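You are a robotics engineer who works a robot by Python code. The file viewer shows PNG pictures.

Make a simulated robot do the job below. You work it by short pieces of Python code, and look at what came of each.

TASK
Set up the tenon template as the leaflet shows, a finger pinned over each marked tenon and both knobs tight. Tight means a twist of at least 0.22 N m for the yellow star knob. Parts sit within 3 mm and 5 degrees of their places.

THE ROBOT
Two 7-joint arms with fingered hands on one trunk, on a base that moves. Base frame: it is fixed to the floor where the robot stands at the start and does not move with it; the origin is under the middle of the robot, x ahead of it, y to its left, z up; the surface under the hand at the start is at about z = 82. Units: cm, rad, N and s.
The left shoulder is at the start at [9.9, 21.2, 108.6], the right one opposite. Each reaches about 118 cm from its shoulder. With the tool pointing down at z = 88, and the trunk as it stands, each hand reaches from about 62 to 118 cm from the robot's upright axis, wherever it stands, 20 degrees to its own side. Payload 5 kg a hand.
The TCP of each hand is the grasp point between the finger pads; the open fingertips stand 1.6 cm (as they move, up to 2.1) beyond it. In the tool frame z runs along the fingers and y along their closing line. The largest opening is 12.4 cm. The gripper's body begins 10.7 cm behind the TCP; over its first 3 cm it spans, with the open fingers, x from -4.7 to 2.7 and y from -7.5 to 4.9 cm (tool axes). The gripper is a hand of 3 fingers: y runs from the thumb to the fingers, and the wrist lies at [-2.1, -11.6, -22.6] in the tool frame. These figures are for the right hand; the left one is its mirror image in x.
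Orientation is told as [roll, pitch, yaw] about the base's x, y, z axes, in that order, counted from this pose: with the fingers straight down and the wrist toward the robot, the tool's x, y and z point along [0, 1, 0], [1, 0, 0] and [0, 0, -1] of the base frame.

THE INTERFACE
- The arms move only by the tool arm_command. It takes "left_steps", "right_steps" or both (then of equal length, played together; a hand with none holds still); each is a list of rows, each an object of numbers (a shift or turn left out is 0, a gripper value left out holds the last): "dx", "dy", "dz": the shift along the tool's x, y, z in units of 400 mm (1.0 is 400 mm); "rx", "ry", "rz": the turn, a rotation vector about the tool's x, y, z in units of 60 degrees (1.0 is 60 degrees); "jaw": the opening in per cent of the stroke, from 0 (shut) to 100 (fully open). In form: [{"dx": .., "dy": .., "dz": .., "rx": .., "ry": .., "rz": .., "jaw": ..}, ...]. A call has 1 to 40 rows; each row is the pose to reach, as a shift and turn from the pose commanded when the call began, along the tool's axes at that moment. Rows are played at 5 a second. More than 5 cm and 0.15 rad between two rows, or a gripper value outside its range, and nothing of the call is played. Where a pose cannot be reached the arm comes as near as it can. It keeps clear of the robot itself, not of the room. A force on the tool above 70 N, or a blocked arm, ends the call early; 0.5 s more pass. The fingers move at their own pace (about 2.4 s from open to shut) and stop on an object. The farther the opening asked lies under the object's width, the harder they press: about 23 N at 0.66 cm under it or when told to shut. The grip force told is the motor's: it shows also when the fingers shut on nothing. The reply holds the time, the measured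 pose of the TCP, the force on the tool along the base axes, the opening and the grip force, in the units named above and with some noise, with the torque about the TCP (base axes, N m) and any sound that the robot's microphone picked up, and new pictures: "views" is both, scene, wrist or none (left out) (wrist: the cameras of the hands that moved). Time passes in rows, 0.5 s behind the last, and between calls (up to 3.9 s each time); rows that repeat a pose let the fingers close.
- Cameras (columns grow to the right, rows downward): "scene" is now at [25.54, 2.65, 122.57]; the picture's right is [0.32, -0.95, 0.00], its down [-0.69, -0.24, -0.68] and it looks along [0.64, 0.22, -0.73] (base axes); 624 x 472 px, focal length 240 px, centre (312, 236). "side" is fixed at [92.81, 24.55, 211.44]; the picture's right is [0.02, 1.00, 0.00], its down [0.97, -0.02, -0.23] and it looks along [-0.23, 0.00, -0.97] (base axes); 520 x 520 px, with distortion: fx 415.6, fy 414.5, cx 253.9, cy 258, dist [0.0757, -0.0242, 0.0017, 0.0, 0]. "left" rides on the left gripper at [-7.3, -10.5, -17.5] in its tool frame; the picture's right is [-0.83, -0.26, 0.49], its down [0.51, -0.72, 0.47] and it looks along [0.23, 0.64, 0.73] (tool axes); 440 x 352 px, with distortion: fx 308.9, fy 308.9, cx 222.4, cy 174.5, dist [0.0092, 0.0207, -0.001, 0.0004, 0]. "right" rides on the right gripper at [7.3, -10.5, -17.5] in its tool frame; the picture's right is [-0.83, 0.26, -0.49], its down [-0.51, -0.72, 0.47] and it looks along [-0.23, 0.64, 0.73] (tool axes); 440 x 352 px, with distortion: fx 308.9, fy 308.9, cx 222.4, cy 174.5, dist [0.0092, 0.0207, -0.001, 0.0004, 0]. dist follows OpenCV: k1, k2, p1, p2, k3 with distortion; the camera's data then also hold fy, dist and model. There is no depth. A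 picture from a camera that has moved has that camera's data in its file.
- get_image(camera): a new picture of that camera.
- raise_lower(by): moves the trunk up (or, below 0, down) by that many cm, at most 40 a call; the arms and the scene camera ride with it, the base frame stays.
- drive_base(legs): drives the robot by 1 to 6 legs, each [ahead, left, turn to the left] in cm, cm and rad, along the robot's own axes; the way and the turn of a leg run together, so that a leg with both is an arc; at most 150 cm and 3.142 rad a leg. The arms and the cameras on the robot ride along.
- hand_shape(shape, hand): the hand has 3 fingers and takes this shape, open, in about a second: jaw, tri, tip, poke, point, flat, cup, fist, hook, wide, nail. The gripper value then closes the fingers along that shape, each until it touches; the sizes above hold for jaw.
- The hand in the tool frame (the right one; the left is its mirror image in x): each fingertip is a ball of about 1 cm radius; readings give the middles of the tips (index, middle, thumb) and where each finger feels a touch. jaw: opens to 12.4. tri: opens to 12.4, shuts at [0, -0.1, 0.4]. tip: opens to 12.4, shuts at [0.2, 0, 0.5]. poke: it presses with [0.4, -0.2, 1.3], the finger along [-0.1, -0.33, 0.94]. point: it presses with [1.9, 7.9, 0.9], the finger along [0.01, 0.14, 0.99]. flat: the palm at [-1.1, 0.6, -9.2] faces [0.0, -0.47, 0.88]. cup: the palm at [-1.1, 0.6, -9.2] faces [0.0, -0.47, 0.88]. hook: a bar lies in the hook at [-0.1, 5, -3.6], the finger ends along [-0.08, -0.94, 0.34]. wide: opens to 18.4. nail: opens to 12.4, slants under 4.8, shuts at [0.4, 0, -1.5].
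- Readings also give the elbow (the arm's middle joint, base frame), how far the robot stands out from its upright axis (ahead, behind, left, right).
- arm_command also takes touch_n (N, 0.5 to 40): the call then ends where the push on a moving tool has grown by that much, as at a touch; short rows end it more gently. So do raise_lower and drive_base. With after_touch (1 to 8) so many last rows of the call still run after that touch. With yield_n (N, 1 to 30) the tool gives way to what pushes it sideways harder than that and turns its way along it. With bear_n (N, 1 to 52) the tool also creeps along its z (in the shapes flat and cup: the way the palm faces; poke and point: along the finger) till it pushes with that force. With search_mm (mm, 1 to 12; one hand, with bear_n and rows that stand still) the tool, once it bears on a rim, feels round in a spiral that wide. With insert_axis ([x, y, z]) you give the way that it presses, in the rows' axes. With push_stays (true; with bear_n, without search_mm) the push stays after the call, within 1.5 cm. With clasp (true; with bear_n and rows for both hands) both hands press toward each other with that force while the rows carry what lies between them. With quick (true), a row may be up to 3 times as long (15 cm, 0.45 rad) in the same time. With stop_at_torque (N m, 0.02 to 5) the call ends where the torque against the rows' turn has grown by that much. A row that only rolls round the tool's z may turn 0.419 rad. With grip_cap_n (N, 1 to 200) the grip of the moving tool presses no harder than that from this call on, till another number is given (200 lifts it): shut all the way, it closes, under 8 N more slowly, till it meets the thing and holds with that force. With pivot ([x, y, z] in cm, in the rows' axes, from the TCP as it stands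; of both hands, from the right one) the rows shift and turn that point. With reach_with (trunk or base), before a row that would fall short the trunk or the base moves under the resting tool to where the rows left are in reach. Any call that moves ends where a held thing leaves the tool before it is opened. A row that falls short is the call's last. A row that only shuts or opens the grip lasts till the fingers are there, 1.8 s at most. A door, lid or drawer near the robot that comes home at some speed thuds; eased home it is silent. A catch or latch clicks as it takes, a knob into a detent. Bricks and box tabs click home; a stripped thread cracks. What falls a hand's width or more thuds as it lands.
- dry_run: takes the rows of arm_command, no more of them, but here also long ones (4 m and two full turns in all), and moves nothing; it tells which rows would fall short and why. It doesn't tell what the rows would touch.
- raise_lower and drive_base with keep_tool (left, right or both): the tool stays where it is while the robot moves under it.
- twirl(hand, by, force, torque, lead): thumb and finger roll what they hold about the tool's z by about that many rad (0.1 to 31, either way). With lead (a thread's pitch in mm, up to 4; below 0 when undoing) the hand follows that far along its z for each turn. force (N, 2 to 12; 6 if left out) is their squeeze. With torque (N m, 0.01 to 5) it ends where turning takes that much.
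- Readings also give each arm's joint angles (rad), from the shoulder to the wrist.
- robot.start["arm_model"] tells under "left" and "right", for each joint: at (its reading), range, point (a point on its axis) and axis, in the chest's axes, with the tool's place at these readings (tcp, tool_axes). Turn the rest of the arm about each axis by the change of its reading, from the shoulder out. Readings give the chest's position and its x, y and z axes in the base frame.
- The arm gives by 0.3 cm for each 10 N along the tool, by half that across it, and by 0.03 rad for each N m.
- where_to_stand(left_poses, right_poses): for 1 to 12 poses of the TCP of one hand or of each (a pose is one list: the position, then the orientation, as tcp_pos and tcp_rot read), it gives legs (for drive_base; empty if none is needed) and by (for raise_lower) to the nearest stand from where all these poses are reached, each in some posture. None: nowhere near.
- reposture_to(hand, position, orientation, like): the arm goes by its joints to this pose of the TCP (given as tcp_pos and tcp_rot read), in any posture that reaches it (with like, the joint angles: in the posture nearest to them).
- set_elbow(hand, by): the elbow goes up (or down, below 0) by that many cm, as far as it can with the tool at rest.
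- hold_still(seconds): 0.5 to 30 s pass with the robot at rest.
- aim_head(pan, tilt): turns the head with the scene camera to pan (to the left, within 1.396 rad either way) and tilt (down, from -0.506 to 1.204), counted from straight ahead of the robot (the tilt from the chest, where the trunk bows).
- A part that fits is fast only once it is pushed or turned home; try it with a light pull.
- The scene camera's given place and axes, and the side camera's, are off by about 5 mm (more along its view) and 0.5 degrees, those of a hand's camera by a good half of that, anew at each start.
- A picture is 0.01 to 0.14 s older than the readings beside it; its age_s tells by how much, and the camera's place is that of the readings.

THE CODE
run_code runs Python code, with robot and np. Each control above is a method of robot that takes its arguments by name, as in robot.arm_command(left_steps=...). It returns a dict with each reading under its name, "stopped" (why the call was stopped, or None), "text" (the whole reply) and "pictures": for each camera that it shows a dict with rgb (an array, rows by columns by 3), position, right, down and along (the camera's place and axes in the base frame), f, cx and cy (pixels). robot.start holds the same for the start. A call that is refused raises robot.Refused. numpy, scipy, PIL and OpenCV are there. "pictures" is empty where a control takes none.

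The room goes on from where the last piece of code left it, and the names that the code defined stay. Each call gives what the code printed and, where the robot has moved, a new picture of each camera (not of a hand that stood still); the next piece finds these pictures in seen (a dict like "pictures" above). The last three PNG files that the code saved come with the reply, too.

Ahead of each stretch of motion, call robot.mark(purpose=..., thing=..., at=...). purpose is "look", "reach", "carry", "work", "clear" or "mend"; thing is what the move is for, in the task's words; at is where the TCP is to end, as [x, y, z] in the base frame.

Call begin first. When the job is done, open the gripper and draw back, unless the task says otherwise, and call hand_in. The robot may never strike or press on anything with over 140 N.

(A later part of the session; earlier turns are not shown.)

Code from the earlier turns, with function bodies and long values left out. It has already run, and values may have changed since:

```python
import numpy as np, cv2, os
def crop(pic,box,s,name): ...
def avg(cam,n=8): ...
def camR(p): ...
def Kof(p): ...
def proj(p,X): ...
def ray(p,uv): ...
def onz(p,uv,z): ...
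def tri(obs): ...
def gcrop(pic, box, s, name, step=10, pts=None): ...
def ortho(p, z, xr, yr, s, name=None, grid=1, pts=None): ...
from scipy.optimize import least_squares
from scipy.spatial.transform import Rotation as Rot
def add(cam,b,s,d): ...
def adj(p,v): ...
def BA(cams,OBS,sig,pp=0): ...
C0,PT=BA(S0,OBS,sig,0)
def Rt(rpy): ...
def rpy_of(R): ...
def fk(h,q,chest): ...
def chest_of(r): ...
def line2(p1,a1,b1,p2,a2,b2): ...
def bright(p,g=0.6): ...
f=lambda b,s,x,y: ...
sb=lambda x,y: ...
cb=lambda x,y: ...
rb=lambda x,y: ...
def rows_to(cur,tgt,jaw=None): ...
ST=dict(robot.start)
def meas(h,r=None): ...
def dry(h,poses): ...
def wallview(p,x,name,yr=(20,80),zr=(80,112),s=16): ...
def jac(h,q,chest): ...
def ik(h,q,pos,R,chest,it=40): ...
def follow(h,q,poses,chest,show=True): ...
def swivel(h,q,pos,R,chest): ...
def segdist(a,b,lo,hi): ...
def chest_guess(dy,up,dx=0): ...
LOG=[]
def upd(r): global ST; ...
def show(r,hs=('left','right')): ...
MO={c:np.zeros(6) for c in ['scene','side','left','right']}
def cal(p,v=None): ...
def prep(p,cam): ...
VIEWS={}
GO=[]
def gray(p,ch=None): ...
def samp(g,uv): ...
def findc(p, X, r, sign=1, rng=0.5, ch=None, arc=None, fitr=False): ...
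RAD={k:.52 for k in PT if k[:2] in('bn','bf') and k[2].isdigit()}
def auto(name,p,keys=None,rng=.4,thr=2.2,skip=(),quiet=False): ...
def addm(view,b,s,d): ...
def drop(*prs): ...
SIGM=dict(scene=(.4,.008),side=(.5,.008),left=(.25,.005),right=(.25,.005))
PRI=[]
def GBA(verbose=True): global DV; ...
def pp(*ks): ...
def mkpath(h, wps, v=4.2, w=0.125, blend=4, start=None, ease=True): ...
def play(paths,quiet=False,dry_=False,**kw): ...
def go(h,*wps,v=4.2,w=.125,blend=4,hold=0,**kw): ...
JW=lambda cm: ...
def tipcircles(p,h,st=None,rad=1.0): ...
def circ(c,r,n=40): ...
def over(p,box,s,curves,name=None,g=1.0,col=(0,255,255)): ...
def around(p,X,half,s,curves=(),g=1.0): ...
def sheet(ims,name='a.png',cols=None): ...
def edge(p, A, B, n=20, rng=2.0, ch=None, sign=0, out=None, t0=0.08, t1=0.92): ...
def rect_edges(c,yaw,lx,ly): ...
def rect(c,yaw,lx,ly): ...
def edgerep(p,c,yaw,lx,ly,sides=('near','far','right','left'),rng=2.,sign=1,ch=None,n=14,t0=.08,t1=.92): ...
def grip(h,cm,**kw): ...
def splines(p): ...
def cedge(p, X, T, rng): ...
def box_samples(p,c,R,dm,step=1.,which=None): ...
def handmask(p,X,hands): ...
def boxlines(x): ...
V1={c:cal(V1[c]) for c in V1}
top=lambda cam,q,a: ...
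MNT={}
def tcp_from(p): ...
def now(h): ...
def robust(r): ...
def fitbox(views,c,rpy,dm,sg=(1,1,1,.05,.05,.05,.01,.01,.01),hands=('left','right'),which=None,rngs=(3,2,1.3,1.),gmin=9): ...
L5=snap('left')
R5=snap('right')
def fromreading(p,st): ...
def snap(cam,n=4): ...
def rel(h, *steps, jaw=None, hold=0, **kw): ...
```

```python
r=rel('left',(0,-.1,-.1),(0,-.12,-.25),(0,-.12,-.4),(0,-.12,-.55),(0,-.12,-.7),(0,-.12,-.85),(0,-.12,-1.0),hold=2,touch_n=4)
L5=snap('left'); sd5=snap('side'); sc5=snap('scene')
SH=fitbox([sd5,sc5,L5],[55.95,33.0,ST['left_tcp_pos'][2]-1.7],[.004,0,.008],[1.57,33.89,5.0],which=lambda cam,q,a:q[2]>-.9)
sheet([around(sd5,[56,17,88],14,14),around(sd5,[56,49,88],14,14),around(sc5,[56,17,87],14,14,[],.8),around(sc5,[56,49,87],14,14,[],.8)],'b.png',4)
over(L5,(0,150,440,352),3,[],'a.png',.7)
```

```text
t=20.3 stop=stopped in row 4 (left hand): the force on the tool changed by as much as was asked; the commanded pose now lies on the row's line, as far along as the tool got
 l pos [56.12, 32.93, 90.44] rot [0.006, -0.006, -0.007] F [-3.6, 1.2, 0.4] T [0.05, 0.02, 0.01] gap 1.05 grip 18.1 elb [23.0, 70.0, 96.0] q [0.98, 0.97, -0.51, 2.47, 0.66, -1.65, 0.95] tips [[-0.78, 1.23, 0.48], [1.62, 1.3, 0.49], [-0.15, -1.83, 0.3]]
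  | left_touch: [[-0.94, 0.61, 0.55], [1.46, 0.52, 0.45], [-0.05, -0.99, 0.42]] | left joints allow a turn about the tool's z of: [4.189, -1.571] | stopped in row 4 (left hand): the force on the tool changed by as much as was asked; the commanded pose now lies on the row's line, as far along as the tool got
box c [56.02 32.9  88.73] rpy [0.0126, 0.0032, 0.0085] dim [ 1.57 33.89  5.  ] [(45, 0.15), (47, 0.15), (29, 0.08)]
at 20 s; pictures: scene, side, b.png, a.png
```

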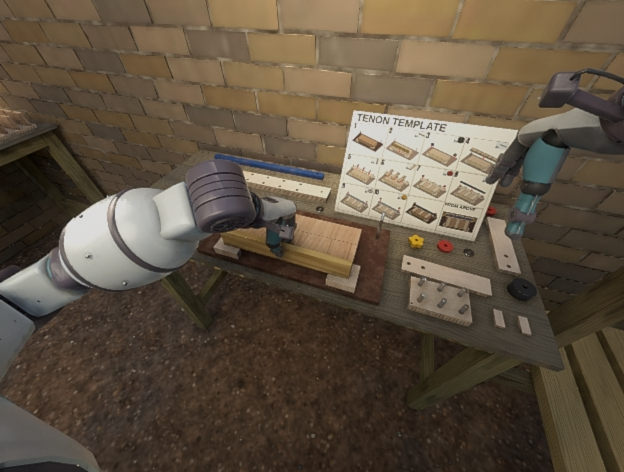

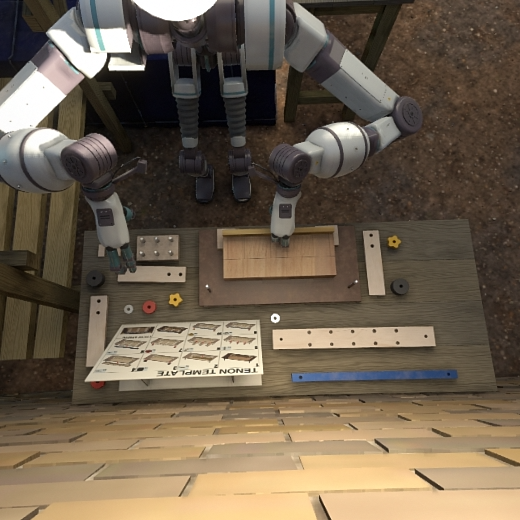

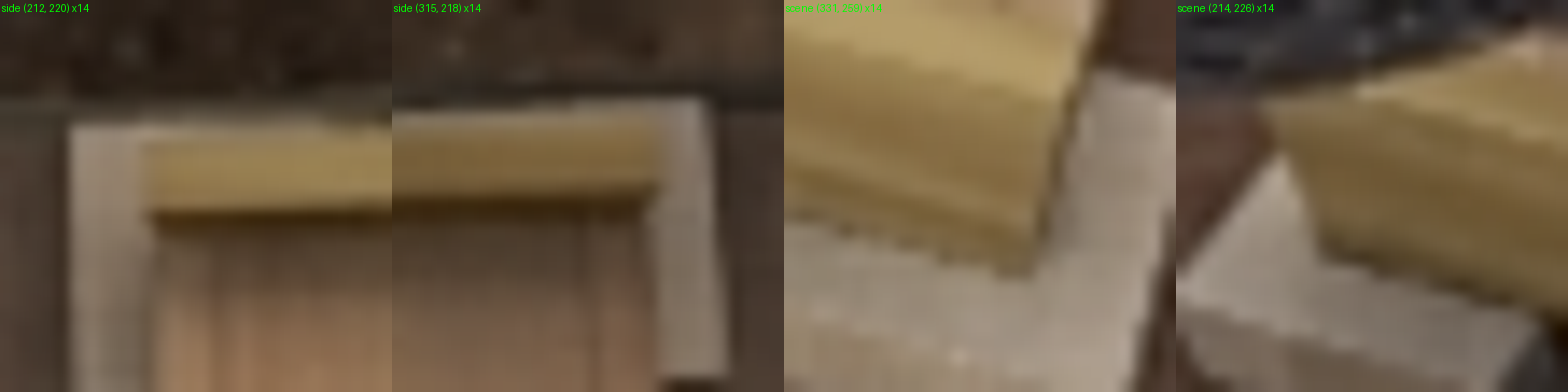

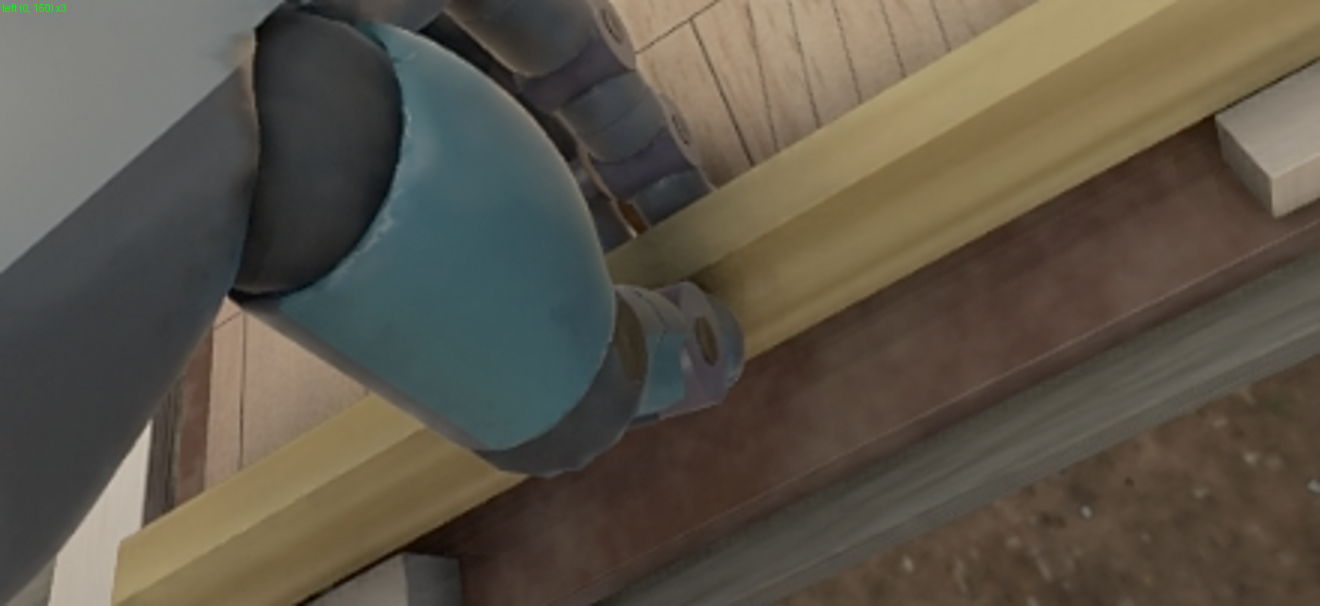

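```python
r=rel('left',(-.06,0,-.15,-.003,0,0),(-.06,0,-.3,-.006,0,0),(-.06,0,-.45,-.008,0,0),(-.06,0,-.6,-.008,0,0),(-.06,0,-.75,-.008,0,0),hold=3,touch_n=7)
L5=snap('left'); sd5=snap('side'); sc5=snap('scene')
SH=fitbox([sd5,sc5,L5],[55.95,33.0,ST['left_tcp_pos'][2]-1.7],[.004,0,.008],[1.57,33.89,5.0],which=lambda cam,q,a:q[2]>-.9)
sheet([around(sd5,[56,17,88],14,14),around(sd5,[56,49,88],14,14),around(sc5,[56,17,87],14,14,[],.8),around(sc5,[56,49,87],14,14,[],.8)],'b.png',4)
```

```text
t=21.6 stop=stopped in row 4 (left hand): the force on the tool changed by as much as was asked; the commanded pose now lies on the row's line, as far along as the tool got
 l pos [56.07, 32.95, 90.42] rot [-0.002, -0.01, -0.007] F [1.1, -0.9, 0.1] T [-0.01, -0.08, 0.01] gap 1.06 grip 17.2 elb [23.0, 70.0, 96.0] q [0.97, 0.98, -0.5, 2.47, 0.66, -1.64, 0.96] tips [[-0.78, 1.23, 0.48], [1.62, 1.3, 0.49], [-0.15, -1.83, 0.3]]
  | left_touch: [[-0.97, 0.75, 0.56], [1.5, 0.48, 0.39], [-0.07, -1.01, 0.32]] | left joints allow a turn about the tool's z of: [4.189, -1.571] | stopped in row 4 (left hand): the force on the tool changed by as much as was asked; the commanded pose now lies on the row's line, as far along as the tool got
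box c [56.   32.86 88.72] rpy [0.0055, -0.0112, 0.0085] dim [ 1.57 33.89  5.  ] [(48, 0.2), (52, 0.19), (29, 0.07)]
at 22 s; pictures: scene, side, b.png
```

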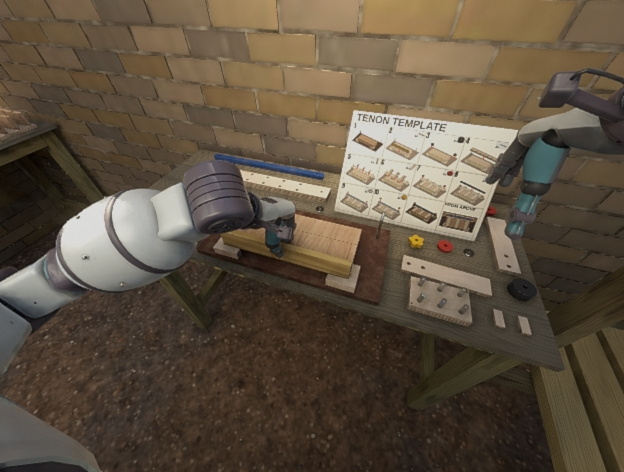

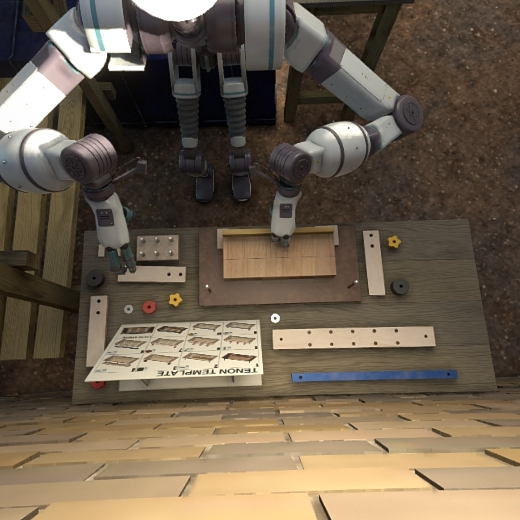

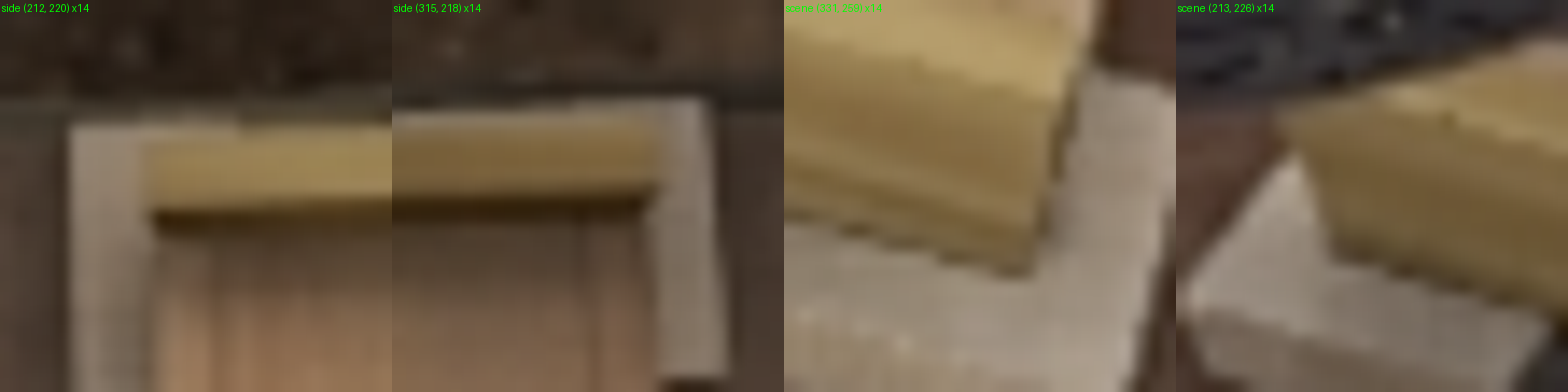

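```python
r=rel('left',(0,0,0),hold=5,bear_n=6)
L5=snap('left'); sd5=snap('side'); sc5=snap('scene')
SH=fitbox([sd5,sc5,L5],[55.95,33.0,ST['left_tcp_pos'][2]-1.7],[.004,0,.008],[1.57,33.89,5.0],which=lambda cam,q,a:q[2]>-.9)
sheet([around(L5,[55,21,86],30,10,[],.7),around(L5,[55,45,86.5],30,10,[],.7),around(sc5,[57,32,90],15,20,[],.7)],'a.png')
```

```text
t=23.0 stop=None
 l pos [56.01, 32.91, 90.34] rot [-0.004, -0.012, -0.007] F [-0.4, 2.5, 5.1] T [-0.08, -0.08, 0.05] gap 1.03 grip 18.7 elb [23.0, 70.0, 96.0] q [0.97, 0.98, -0.5, 2.47, 0.66, -1.64, 0.96] tips [[-0.78, 1.23, 0.48], [1.62, 1.3, 0.49], [-0.15, -1.83, 0.3]]
  | left_mean force: [-0.3, 1.07, 3.93] | left_touch: [[-0.97, 0.86, 0.72], [1.59, 0.59, 0.37], [0.02, -1.03, 0.3]] | right_mean force: [-0.03, -0.01, -0.1] | left joints allow a turn about the tool's z of: [4.189, -1.571]
box c [55.96 32.94 88.6 ] rpy [0.001, -0.0033, 0.0057] dim [ 1.57 33.89  5.  ] [(46, 0.13), (49, 0.31), (29, 0.09)]
at 23 s; pictures: scene, side, a.png
```

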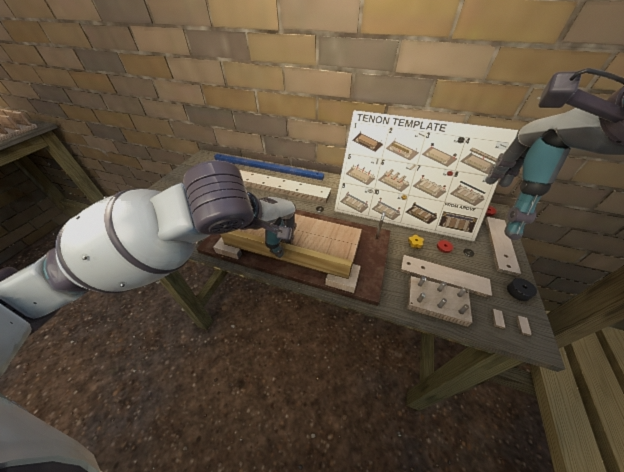

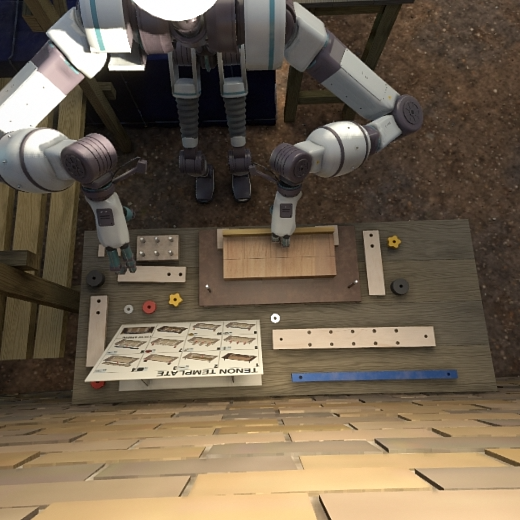

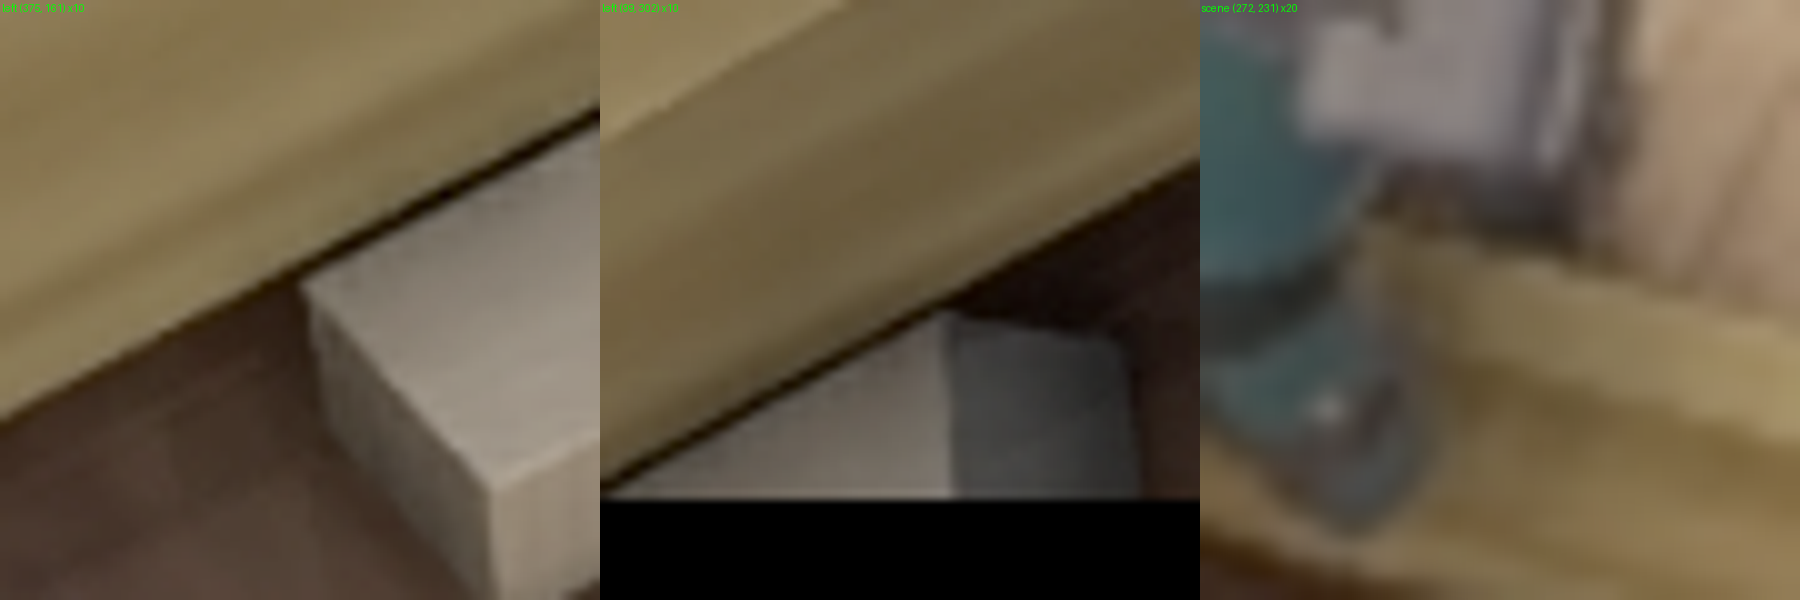

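```python
V1={c:cal(VIEWS[c+'1']) for c in V1}
WP=fitbox([V1['side'],V1['scene'],cal(VIEWS['scene0']),V1['left'],L5],[63.3,33.0,86.3],[0.003,0,.006],[13,34.0,5.1],sg=(1,1,1,.005,.005,.05,.1,.1,.001),which=lambda cam,q,a:q[2]==1 and (cam!='left' or q[0]>-.6),hands=())
def relend(p,x,side,xs):
    R=Rot.from_euler('xyz',x[3:6]).as_matrix(); q=np.array([[a,side,1] for a in xs]); X=x[:3]+(q*x[6:]/2)@R.T
    u,nr,g=cedge(p,X,np.tile(R[:,0],(len(q),1)),2); Y=onz(p,u,X[:,2].mean()); return (Y[:,1]+ (Y[:,0]-56)*-.006).round(2),g.round()
for p in (sd5,sc5,L5):
    for s in(-1,1):
        print(p['cam'],s,'strip',*relend(p,SH,s,[-.5,0,.5]),'wp',*relend(p,WP,s,[-.5,-.2,0.1,.4]))
sheet([around(sc5,[56,16,87],14,22,[],.8),around(sd5,[56,16.5,88],14,22),around(sd5,[56,49.5,88],14,22)],'b.png')
```

```text
box c [63.28 33.   86.23] rpy [0.002, -0.0025, 0.0072] dim [12.96 34.01  5.1 ] [(72, 0.11), (72, 0.22), (72, 0.1), (8, 0.29), (30, 0.14)]
side -1 strip [15.93 15.93 15.95] [13. 15. 18.] wp [16.02 15.97 15.97 15.97] [ 45. 108.  94.  92.]
side 1 strip [50.53 50.06 49.94] [ 0. 19. 20.] wp [49.94 49.94 49.89 49.85] [26. 61. 39. 55.]
scene -1 strip [16.03 15.99 15.91] [102.  89.  94.] wp [15.95 15.95 15.94 15.93] [105. 126. 125. 114.]
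scene 1 strip [49.81 49.91 49.75] [14. 11. 13.] wp [49.69 49.38 50.71 49.54] [15. 12.  0.  8.]
left -1 strip [15.89 16.1  16.1 ] [0. 0. 0.] wp [15.94 15.94 15.94 15.94] [ 98. 126.  63. 115.]
left 1 strip [49.88 49.9  49.88] [45. 67. 91.] wp [49.87 49.89 49.85 50.08] [56. 70. 53.  2.]
at 23 s; pictures: b.png
```

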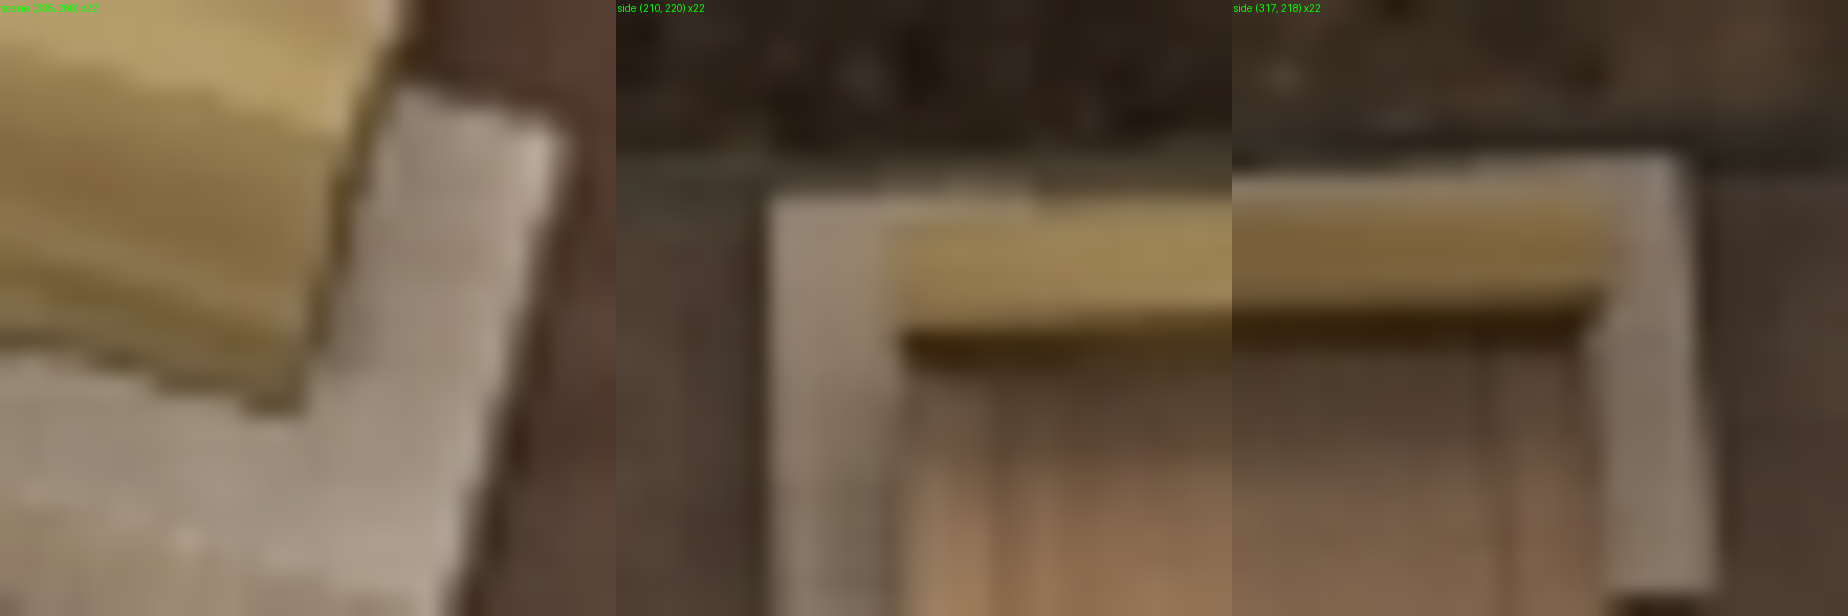

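```python
robot.mark(purpose='clear',thing='yellow strip',at=[56.0,32.9,90.6])
pos,R=meas('left')
r=play({'left':[(pos+[0,0,.2],R,None),(pos+[0,0,.25],R,JW(1.9)),(pos+[0,0,.25],R,JW(1.9)),(pos+[0,0,.25],R,JW(1.9))]})
L5=snap('left'); sd5=snap('side'); sc5=snap('scene')
SH=fitbox([sd5,sc5,L5],[55.95,33.0,86.2],[.002,0,.007],[1.57,33.95,5.0],which=lambda cam,q,a:q[2]>-.2)
sheet([over(L5,(0,100,440,352),2,[],g=.7),around(sc5,[56,33,87],(85,50),5,[],.8)],'a.png')
```

```text
t=24.7 stop=None
 l pos [56.09, 32.85, 90.27] rot [-0.004, -0.008, -0.008] F [-0.3, -0.4, 0.1] T [0.0, -0.02, 0.02] gap 1.73 grip 0.1 elb [23.0, 70.0, 96.0] q [0.97, 0.97, -0.51, 2.47, 0.66, -1.64, 0.95] tips [[-0.93, 1.75, 0.49], [1.59, 1.72, 0.56], [-0.1, -2.05, 0.45]]
  | left_mean force: [0.14, 0.09, 0.65] | left_touch: [[-1.41, 1.75, 1.63], -, -] | right_mean force: [0.12, -0.07, -0.2] | left joints allow a turn about the tool's z of: [4.189, -1.571]
box c [56.11 33.01 86.2 ] rpy [-0.0065, -0.0528, 0.0035] dim [ 1.58 33.95  5.  ] [(41, 0.42), (51, 0.41), (28, 0.42)]
at 25 s; pictures: scene, left, side, a.png
```

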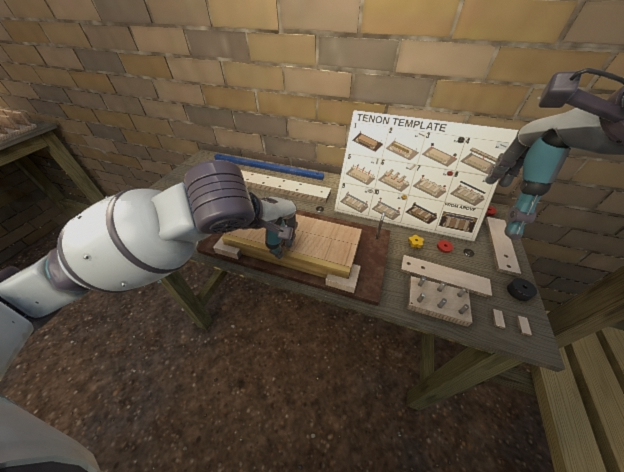

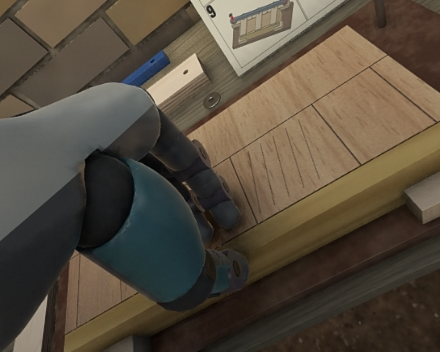

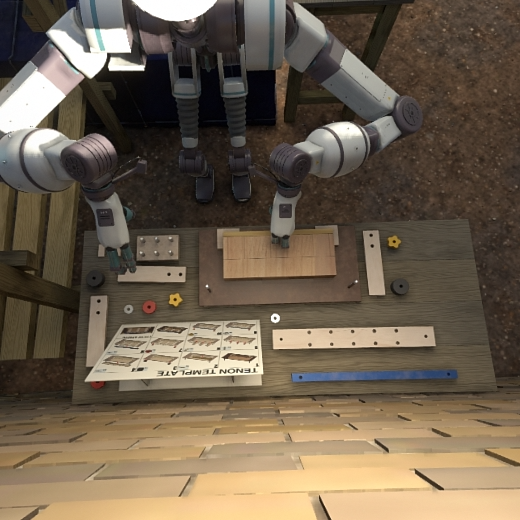

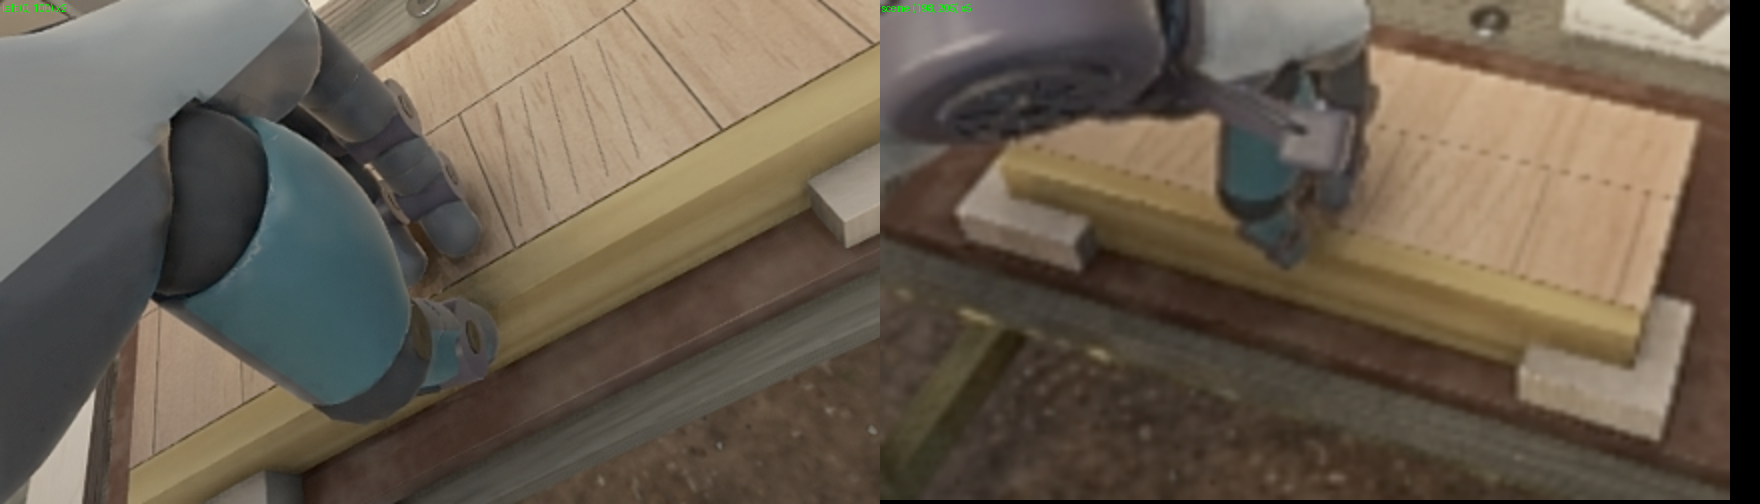

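```python
GROUPS=[['wpnl','wpnr','wpfl','wpfr'],[k for k in RAD if k[:2] in('bn','bf') or k[:3]=='bar'],['fA1','fA2','fB1','fB2','fC1','fC2'],['blueL','blueR'],['knobL','knobR'],['blackL','blackR'],['studRt','studLt'],['redA','redB']]
PRI[:]=[(k,2,88.68,.12) for k in GROUPS[0]]
def GBA(verbose=True):
    cnt={}
    for v,k,u in GO: cnt.setdefault(k,set()).add(v if not v.startswith('side') else 'side')
    names=sorted(k for k in cnt if len(cnt[k])>1); idx={k:i for i,k in enumerate(names)}
    vn=sorted({v for v,k,u in GO if k in idx}); cn=list(MO)
    by={v:([idx[k] for v2,k,u in GO if v2==v and k in idx],np.array([u for v2,k,u in GO if v2==v and k in idx]),np.array([(.15 if k in RAD else .4)*(1.8 if v.startswith('scene') else 1) for v2,k,u in GO if v2==v and k in idx])) for v in vn}
    n0=24+6*len(vn); gi=[[idx[k] for k in g if k in idx] for g in GROUPS]
    x=np.r_[np.concatenate([MO[c] for c in cn]),np.zeros(6*len(vn)),np.array([PT[k] for k in names]).ravel()]; N=len(x)
    for it in range(6):
        Js=[];rs=[];bad=[]; X=x[n0:].reshape(-1,3)
        for j,v in enumerate(vn):
            p=VIEWS[v]; i=cn.index(p['cam']); d=x[6*i:6*i+6]+x[24+6*j:30+6*j]; ii,u,s=by[v]; q=cal(p,d); u0=proj(q,X[ii]); r=(u0-u)/s[:,None]
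            J=np.zeros((len(ii),2,N))
            for a in range(6):
                e=np.zeros(6); e[a]=1e-4; g=(proj(cal(p,d+e),X[ii])-u0)/1e-4/s[:,None]; J[:,:,6*i+a]=g; J[:,:,24+6*j+a]=g
            for a in range(3):
                e=np.zeros(3); e[a]=1e-3; g=(proj(q,X[ii]+e)-u0)/1e-3/s[:,None]; J[np.arange(len(ii)),:,n0+3*np.array(ii)+a]=g
            nr=np.linalg.norm(r,axis=1); w=1/np.sqrt(1+(nr/2)**2); bad+=[(v,names[k],round(float(a),1)) for k,a in zip(ii,nr) if a>4]
            Js.append((J*w[:,None,None]).reshape(-1,N)); rs.append((r*w[:,None]).ravel())
        sg=np.concatenate([np.repeat(SIGM[c],3) for c in cn]+[np.repeat((.001,1e-5) if v.startswith('side') else (.06,.001),3) for v in vn])
        Js.append(np.eye(N)[:n0]/sg[:,None]); rs.append(x[:n0]/sg)
        for k,a,val,s in PRI:
            J=np.zeros((1,N)); J[0,n0+3*idx[k]+a]=1/s; Js.append(J); rs.append([(X[idx[k],a]-val)/s])
        for g in gi:
            for k in g:
                J=np.zeros((1,N)); J[0,n0+3*np.array(g)+2]=-1/len(g); J[0,n0+3*k+2]+=1; Js.append(J/.02); rs.append(J@x/.02)
        J=np.concatenate(Js); r=np.concatenate(rs); Hh=J.T@J; x=x-np.linalg.solve(Hh,J.T@r)
    sd_=np.sqrt(np.diag(np.linalg.inv(Hh)))
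    for i,c in enumerate(cn):
        MO[c]=x[6*i:6*i+6].copy()
        if verbose: print(c,MO[c][:3],np.degrees(MO[c][3:]),'+-',sd_[6*i:6*i+3])
    for k in names: PT[k]=x[n0+3*idx[k]:n0+3*idx[k]+3].copy()
    global DV; DV={v:x[24+6*j:30+6*j] for j,v in enumerate(vn)}
    print('cost %.0f n %d'%(r@r/2,len(r)),'bad',bad,'abs sd',sd_[n0+3*idx['studRt']:][:3])
GBA(); pp('studRt','studLt','barL','barR','wpnl','wpnr','blackL','blackR','fA1','fC1','knobL','redA','blueR','washL','washR','basefr')
bl,br=PT['blackL'],PT['blackR']
pl=mkpath('left',[([56.5,33.5,97],[0,0,0],JW(7)),([68,62,100],[0,0,0]),([bl[0],bl[1]-.3,96],[0,0,0]),([bl[0],bl[1]-.3,89.5],[0,0,0])])
pr=mkpath('right',[([br[0],br[1]+.3,99],[0,0,0],JW(7)),([br[0],br[1]+.3,89.5],[0,0,0])],v=2.6)
print(play({'left':pl,'right':pr},dry_=True))
robot.mark(purpose='reach',thing='black spacers',at=[float(bl[0]),float(bl[1]),84.0])
r=play({'left':pl,'right':pr})
L6=snap('left'); R6=snap('right')
auto('left6',L6,keys=['blackL','barL','blueL','bf4','bn4','bf3','bn3','bn2','bf2','bf1','bn1']); auto('right6',R6,keys=['blackR','fB1','fB2','redA','knobR','fA2'])
```

```text
scene [-0.42  0.19  0.9 ] [-0.38  0.16  0.22] +- [0.19 0.17 0.16]
side [ 0.24  0.11 -0.26] [-0.05  0.01 -0.17] +- [0.27 0.33 0.2 ]
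left [0.06 0.05 0.14] [-0.02  0.29 -0.18] +- [0.16 0.16 0.13]
right [ 0.21  0.24 -0.15] [-0.22 -0.31  0.1 ] +- [0.17 0.17 0.14]
cost 42 n 690 bad [] abs sd [0.18 0.17 0.14]
studRt [72.8  11.5  93.37]  studLt [72.59 54.46 93.37]  barL [87.96 75.76 84.37]  barR [88.06 32.83 84.38]  wpnl [56.7  49.67 88.7 ]  wpnr [56.95 15.92 88.7 ]  blackL [72.79 70.15 84.46]  blackR [ 67.94 -24.09  84.45]  fA1 [67.22  2.08 83.11]  fC1 [55.9  62.96 83.11]  knobL [58.55 69.61 84.38]  redA [77.22 -7.31 83.04]  blueR [99.1  38.11 83.78]  washL [81.62 31.35 82.2 ]  washR [ 77.57 -13.77  82.25]  basefr [77.34  8.07 83.69]
every row is in reach
t=28.1 stop=None
 l pos [73.02, 69.79, 89.59] rot [0.001, 0.0, -0.009] F [0.1, -0.2, -0.3] T [0.0, -0.01, -0.02] gap 6.96 grip 0.0 elb [19.0, 75.0, 103.0] q [0.9, 1.17, -0.18, 1.65, 1.11, -1.17, 0.15] tips [[-0.97, 4.47, 0.57], [1.35, 4.35, 0.59], [-0.01, -4.65, 0.37]]
 r pos [67.87, -23.9, 89.4] rot [-0.001, -0.002, 0.002] F [-0.1, 0.3, 0.0] T [0.03, -0.02, 0.02] gap 7.17 grip 0.1 elb [23.0, -55.0, 109.0] q [1.33, 1.23, -0.88, 2.12, -2.27, 1.21, -2.28] tips [[0.85, 4.46, 0.47], [-1.5, 4.57, 0.52], [-0.02, -4.56, 0.44]]
  | left joints allow a turn about the tool's z of: [2.967, -2.793] | right joints allow a turn about the tool's z of: [5.411, -0.524]
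left6 blackL(0.06,-0.04|2.9) bf4(0.12,-0.06|7.3) bn4(0.11,-0.06|7.6) bf3(0.10,-0.07|8.1) bn3(0.11,-0.05|8.3) bn2(0.10,-0.08|9.1) bf2(0.12,-0.08|8.7) bf1(0.13,-0.10|9.6) bn1(0.11,-0.09|9.7)
right6 blackR(0.02,0.06|2.4) fB1(-0.02,0.04|5.0) fB2(-0.02,0.01|5.1) redA(-0.05,-0.04|4.2)
at 28 s; pictures: scene, right, left, side
```

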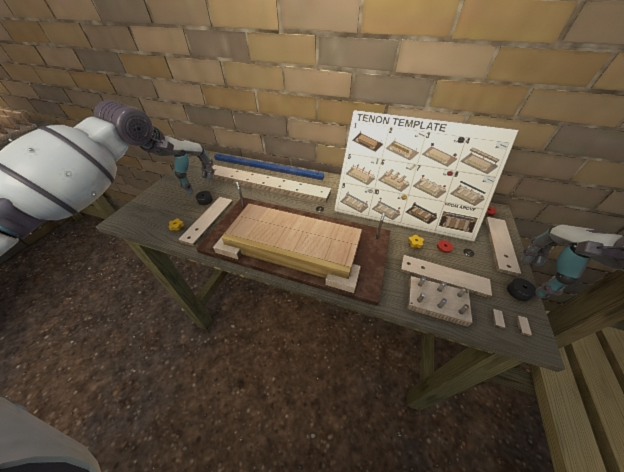

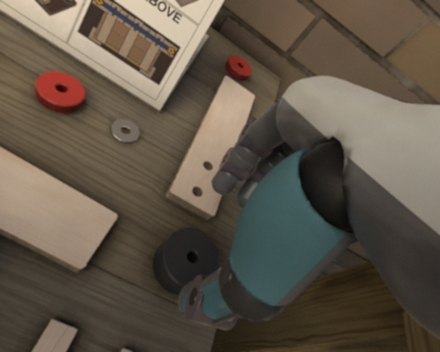

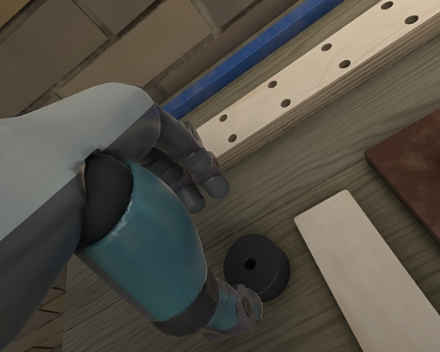

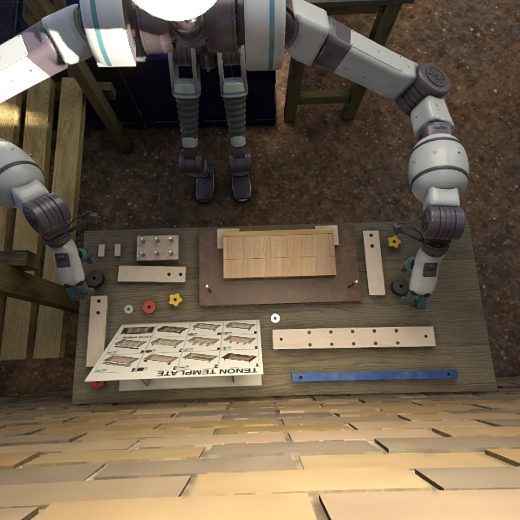

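```python
sc6=snap('scene'); auto('scene6',sc6,skip=['blackL','blackR','blueL','bf4','barL'],quiet=True)
GBA(False); bl,br=PT['blackL'],PT['blackR']; pp('blackL','blackR')
r=play({'left':mkpath('left',[([bl[0]+.05,bl[1]-.3,83.95],[0,0,0])],v=2),'right':mkpath('right',[([br[0],br[1]+.3,83.95],[0,0,0])],v=2)})
r=upd(robot.arm_command(left_steps=[dict(jaw=0)],right_steps=[dict(jaw=0)],grip_cap_n=12)); show(r)
L7=snap('left'); R7=snap('right')
sheet([around(L7,meas('left')[0],55,7,[circ(bl,2.5),circ(bl,.43)],.6),around(R7,meas('right')[0],55,7,[circ(br,2.5),circ(br,.43)],.6)])
```

```text
cost 48 n 774 bad [] abs sd [0.18 0.17 0.14]
blackL [72.82 70.17 84.45]  blackR [ 67.94 -24.07  84.45]
t=29.7 stop=None
 l pos [72.67, 69.77, 83.99] rot [0.001, 0.0, 0.002] F [-0.6, 0.7, -0.8] T [-0.01, -0.02, 0.05] gap 6.96 grip 0.0 elb [17.0, 75.0, 102.0] q [0.83, 1.14, -0.2, 1.64, 1.07, -1.08, 0.16] tips [[-0.97, 4.47, 0.57], [1.35, 4.35, 0.59], [-0.01, -4.65, 0.37]]
 r pos [68.07, -23.58, 83.96] rot [-0.001, -0.003, 0.002] F [-0.7, 0.8, 1.4] T [0.03, -0.07, 0.01] gap 7.13 grip 0.2 elb [23.0, -55.0, 107.0] q [1.26, 1.21, -0.92, 2.09, -2.36, 1.14, -2.25] tips [[0.85, 4.46, 0.47], [-1.52, 4.37, 0.48], [-0.02, -4.56, 0.44]]
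  | right_touch: [-, [-1.49, 5.41, 0.95], -] | left joints allow a turn about the tool's z of: [2.967, -1.571] | right joints allow a turn about the tool's z of: [5.411, -0.524]
t=31.5 stop=None
 l pos [72.68, 69.77, 84.0] rot [0.001, 0.0, 0.002] F [0.4, 0.2, 1.1] T [-0.03, -0.06, 0.03] gap 4.05 grip 12.1 elb [17.0, 75.0, 102.0] q [0.83, 1.14, -0.2, 1.64, 1.07, -1.08, 0.16] tips [[-0.89, 2.75, 0.43], [1.62, 2.91, 0.5], [-0.01, -3.24, 0.37]]
 r pos [67.98, -23.61, 84.09] rot [-0.001, 0.0, 0.003] F [0.2, -0.1, -0.1] T [-0.01, 0.01, 0.02] gap 4.09 grip 12.1 elb [23.0, -55.0, 107.0] q [1.26, 1.21, -0.92, 2.09, -2.36, 1.14, -2.25] tips [[0.82, 2.69, 0.51], [-1.49, 2.86, 0.45], [0.03, -3.38, 0.24]]
  | left_mean force: [0.01, 0.16, 0.43] | left_touch: [[-0.59, 2.02, 0.49], [1.28, 2.2, 0.55], [0.18, -2.5, 0.48]] | right_mean force: [-0.11, -0.06, 0.26] | right_touch: [[0.48, 2.02, 0.46], [-1.4, 2.07, 0.47], [-0.15, -2.51, 0.45]] | left joints allow a turn about the tool's z of: [2.967, -1.571] | right joints allow a turn about the tool's z of: [5.411, -0.524]
at 32 s; pictures: scene, right, left, side, a.png
```

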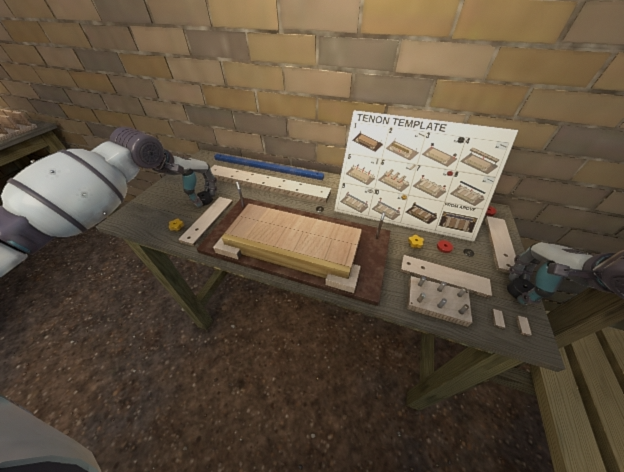

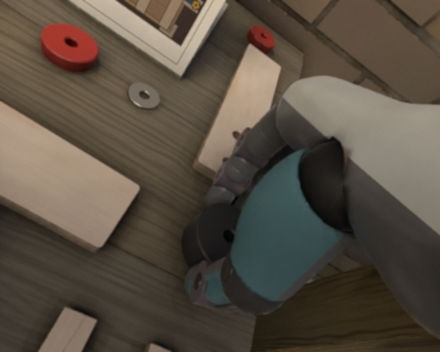

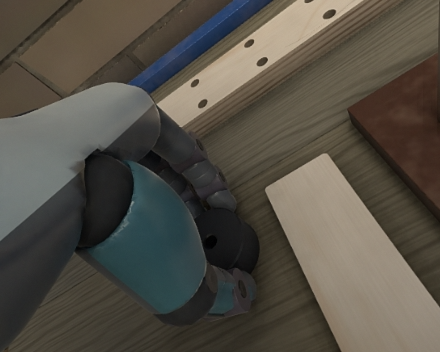

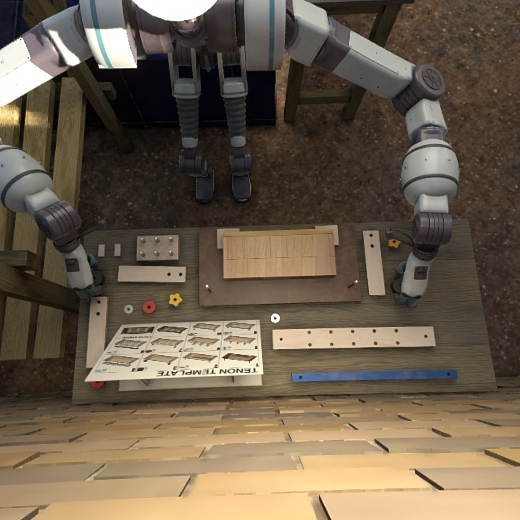

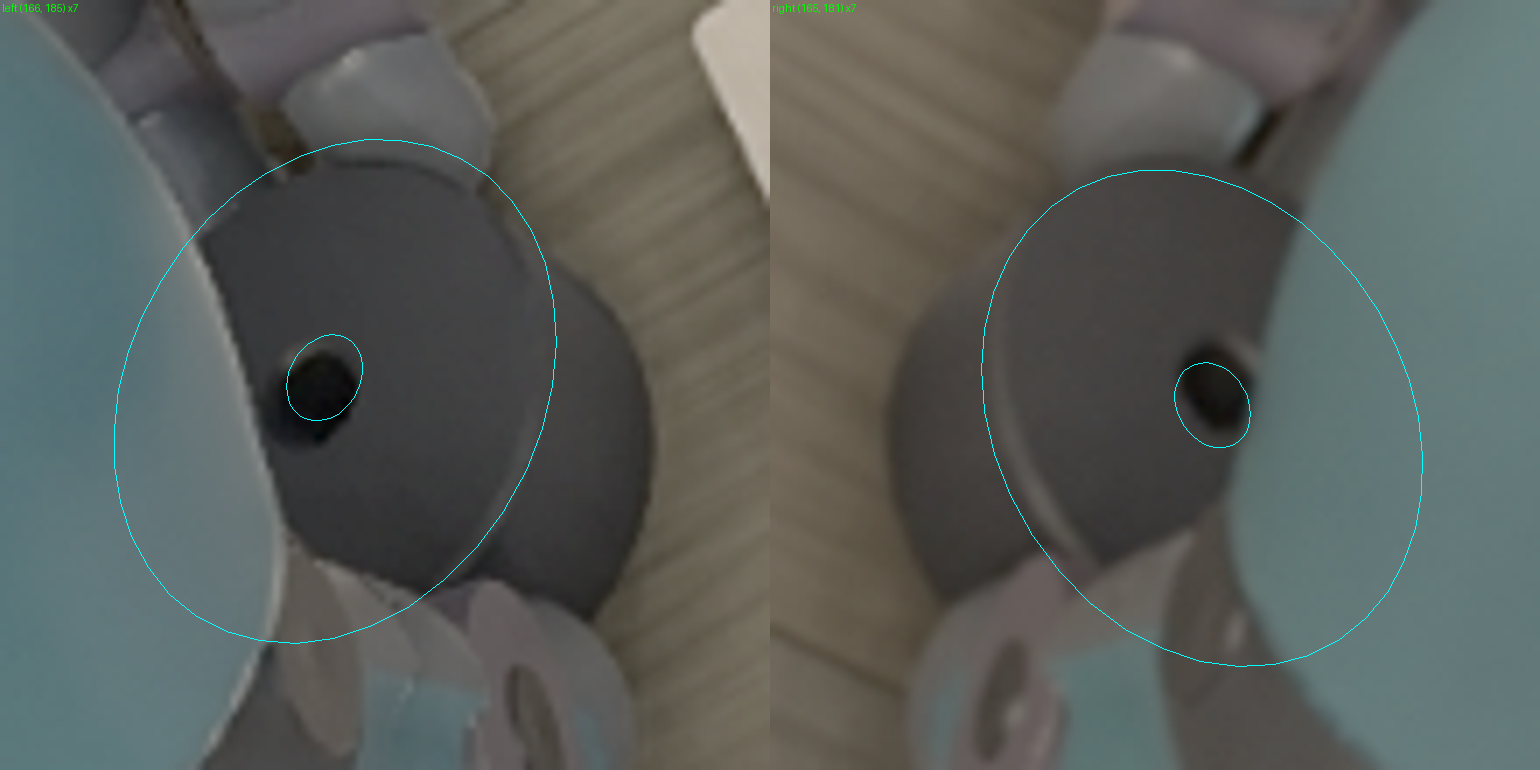

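```python
def fitcyl(views,c,r,h,sg=(1,1,.001,.1,.001),hands=('left','right'),rngs=(4,2.5,1.5),gmin=2.5,rims=(1,-1),sides=False,tilt=0,quiet=False,g0=8,keep=None):
    # upright cylinder, c = middle of its top
    x=np.r_[c,r,h,0,0].astype(float); x0=x.copy(); sg=np.r_[sg,tilt or 1e-5,tilt or 1e-5]
    def pts(x,th,t):
        R=Rot.from_rotvec([x[5],x[6],0]).as_matrix()
        return x[:3]+np.c_[x[3]*np.cos(th),x[3]*np.sin(th),-t*x[4]]@R.T
    for rng in rngs:
        D=[]
        for p in views:
            d=p['position']-x[:3]; a0=np.arctan2(d[1],d[0]); th=[];t=[];T=[]
            if 1 in rims: a=np.linspace(0,2*np.pi,48,endpoint=False); th+=list(a); t+=[0]*48; T+=list(np.c_[-np.sin(a),np.cos(a),0*a])
            if -1 in rims: a=a0+np.linspace(-1.3,1.3,20); th+=list(a); t+=[1]*20; T+=list(np.c_[-np.sin(a),np.cos(a),0*a])
            if sides:
                b=np.arccos(min(1,x[3]/np.hypot(*d[:2])))
                for s in(-1,1): th+=[a0+s*b]*12; t+=list(np.linspace(.1,.9,12)); T+=[[0,0,1]]*12
            th=np.array(th);t=np.array(t); X=pts(x,th,t)
            u,nr,g=cedge(p,X,np.array(T,float),rng*(1 if p['cam'] in('left','right') else .5)); ok=(g>gmin)
            if hands: ok&=handmask(p,X,hands)
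            if keep: ok&=keep(p,X)
            D.append((p,th[ok],t[ok],u[ok],nr[ok],np.minimum(1,g[ok]/g0)))
        def res(x,parts=False):
            r=[((proj(p,pts(x,th,t))-u)*nr).sum(1)*w/.35 for p,th,t,u,nr,w in D if len(th)]
            return r if parts else np.concatenate([robust(a)*.6 for a in r]+[(x-x0)/sg])
        x=least_squares(res,x).x
    if not quiet: print('cyl',x[:3],'r %.3f h %.2f'%tuple(x[3:5]),'tilt',x[5:].round(3).tolist(),[(len(r),round(float(np.median(abs(r))*.35),2)) for r in res(x,True)])
    return x
def intool(h,X,st=None):
    pos,R=meas(h,st); return R.T@(np.array(X)-pos)
def inbase(h,t,st=None):
    pos,R=meas(h,st); return pos+R@np.array(t)
for nm,p,c in(('left',cal(L6),bl),('right',cal(R6),br)): fitcyl([p],c,2.5,2.6,sg=(1,1,.001,.1,.1),hands=(nm,),sides=True)
OFF={}
ims=[]
for nm,p,c in(('left',L7,bl+[-.15,.05,0]),('right',R7,br)):
    x=fitcyl([p],c,2.47,2.6,sg=(1,1,.001,.03,.05),hands=(),sides=True,keep=lambda p,X:(abs(proj(p,X)[:,1]-236)<(27))&((proj(p,X)[:,0]-222)*(1 if nm=='left' else -1)>-8)); OFF[nm]=intool(nm,x[:3]); print(OFF[nm])
    ims.append(around(p,meas(nm)[0],45,7,[circ(x[:3],x[3]),circ(x[:3]-[0,0,x[4]],x[3]),circ(x[:3],.55)],.6))
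sheet(ims)
```

```text
cyl [72.9  70.13 84.45] r 2.477 h 2.44 tilt [0.0, -0.0] [(56, 0.13)]
cyl [ 67.97 -24.08  84.45] r 2.492 h 2.44 tilt [-0.0, -0.0] [(55, 0.19)]
cyl [72.78 70.34 84.45] r 2.468 h 2.60 tilt [0.0, 0.0] [(31, 0.1)]
[ 0.58  0.1  -0.45]
cyl [ 68.26 -24.07  84.45] r 2.468 h 2.62 tilt [0.0, 0.0] [(34, 0.29)]
[-0.46  0.27 -0.36]
at 32 s; pictures: a.png
```

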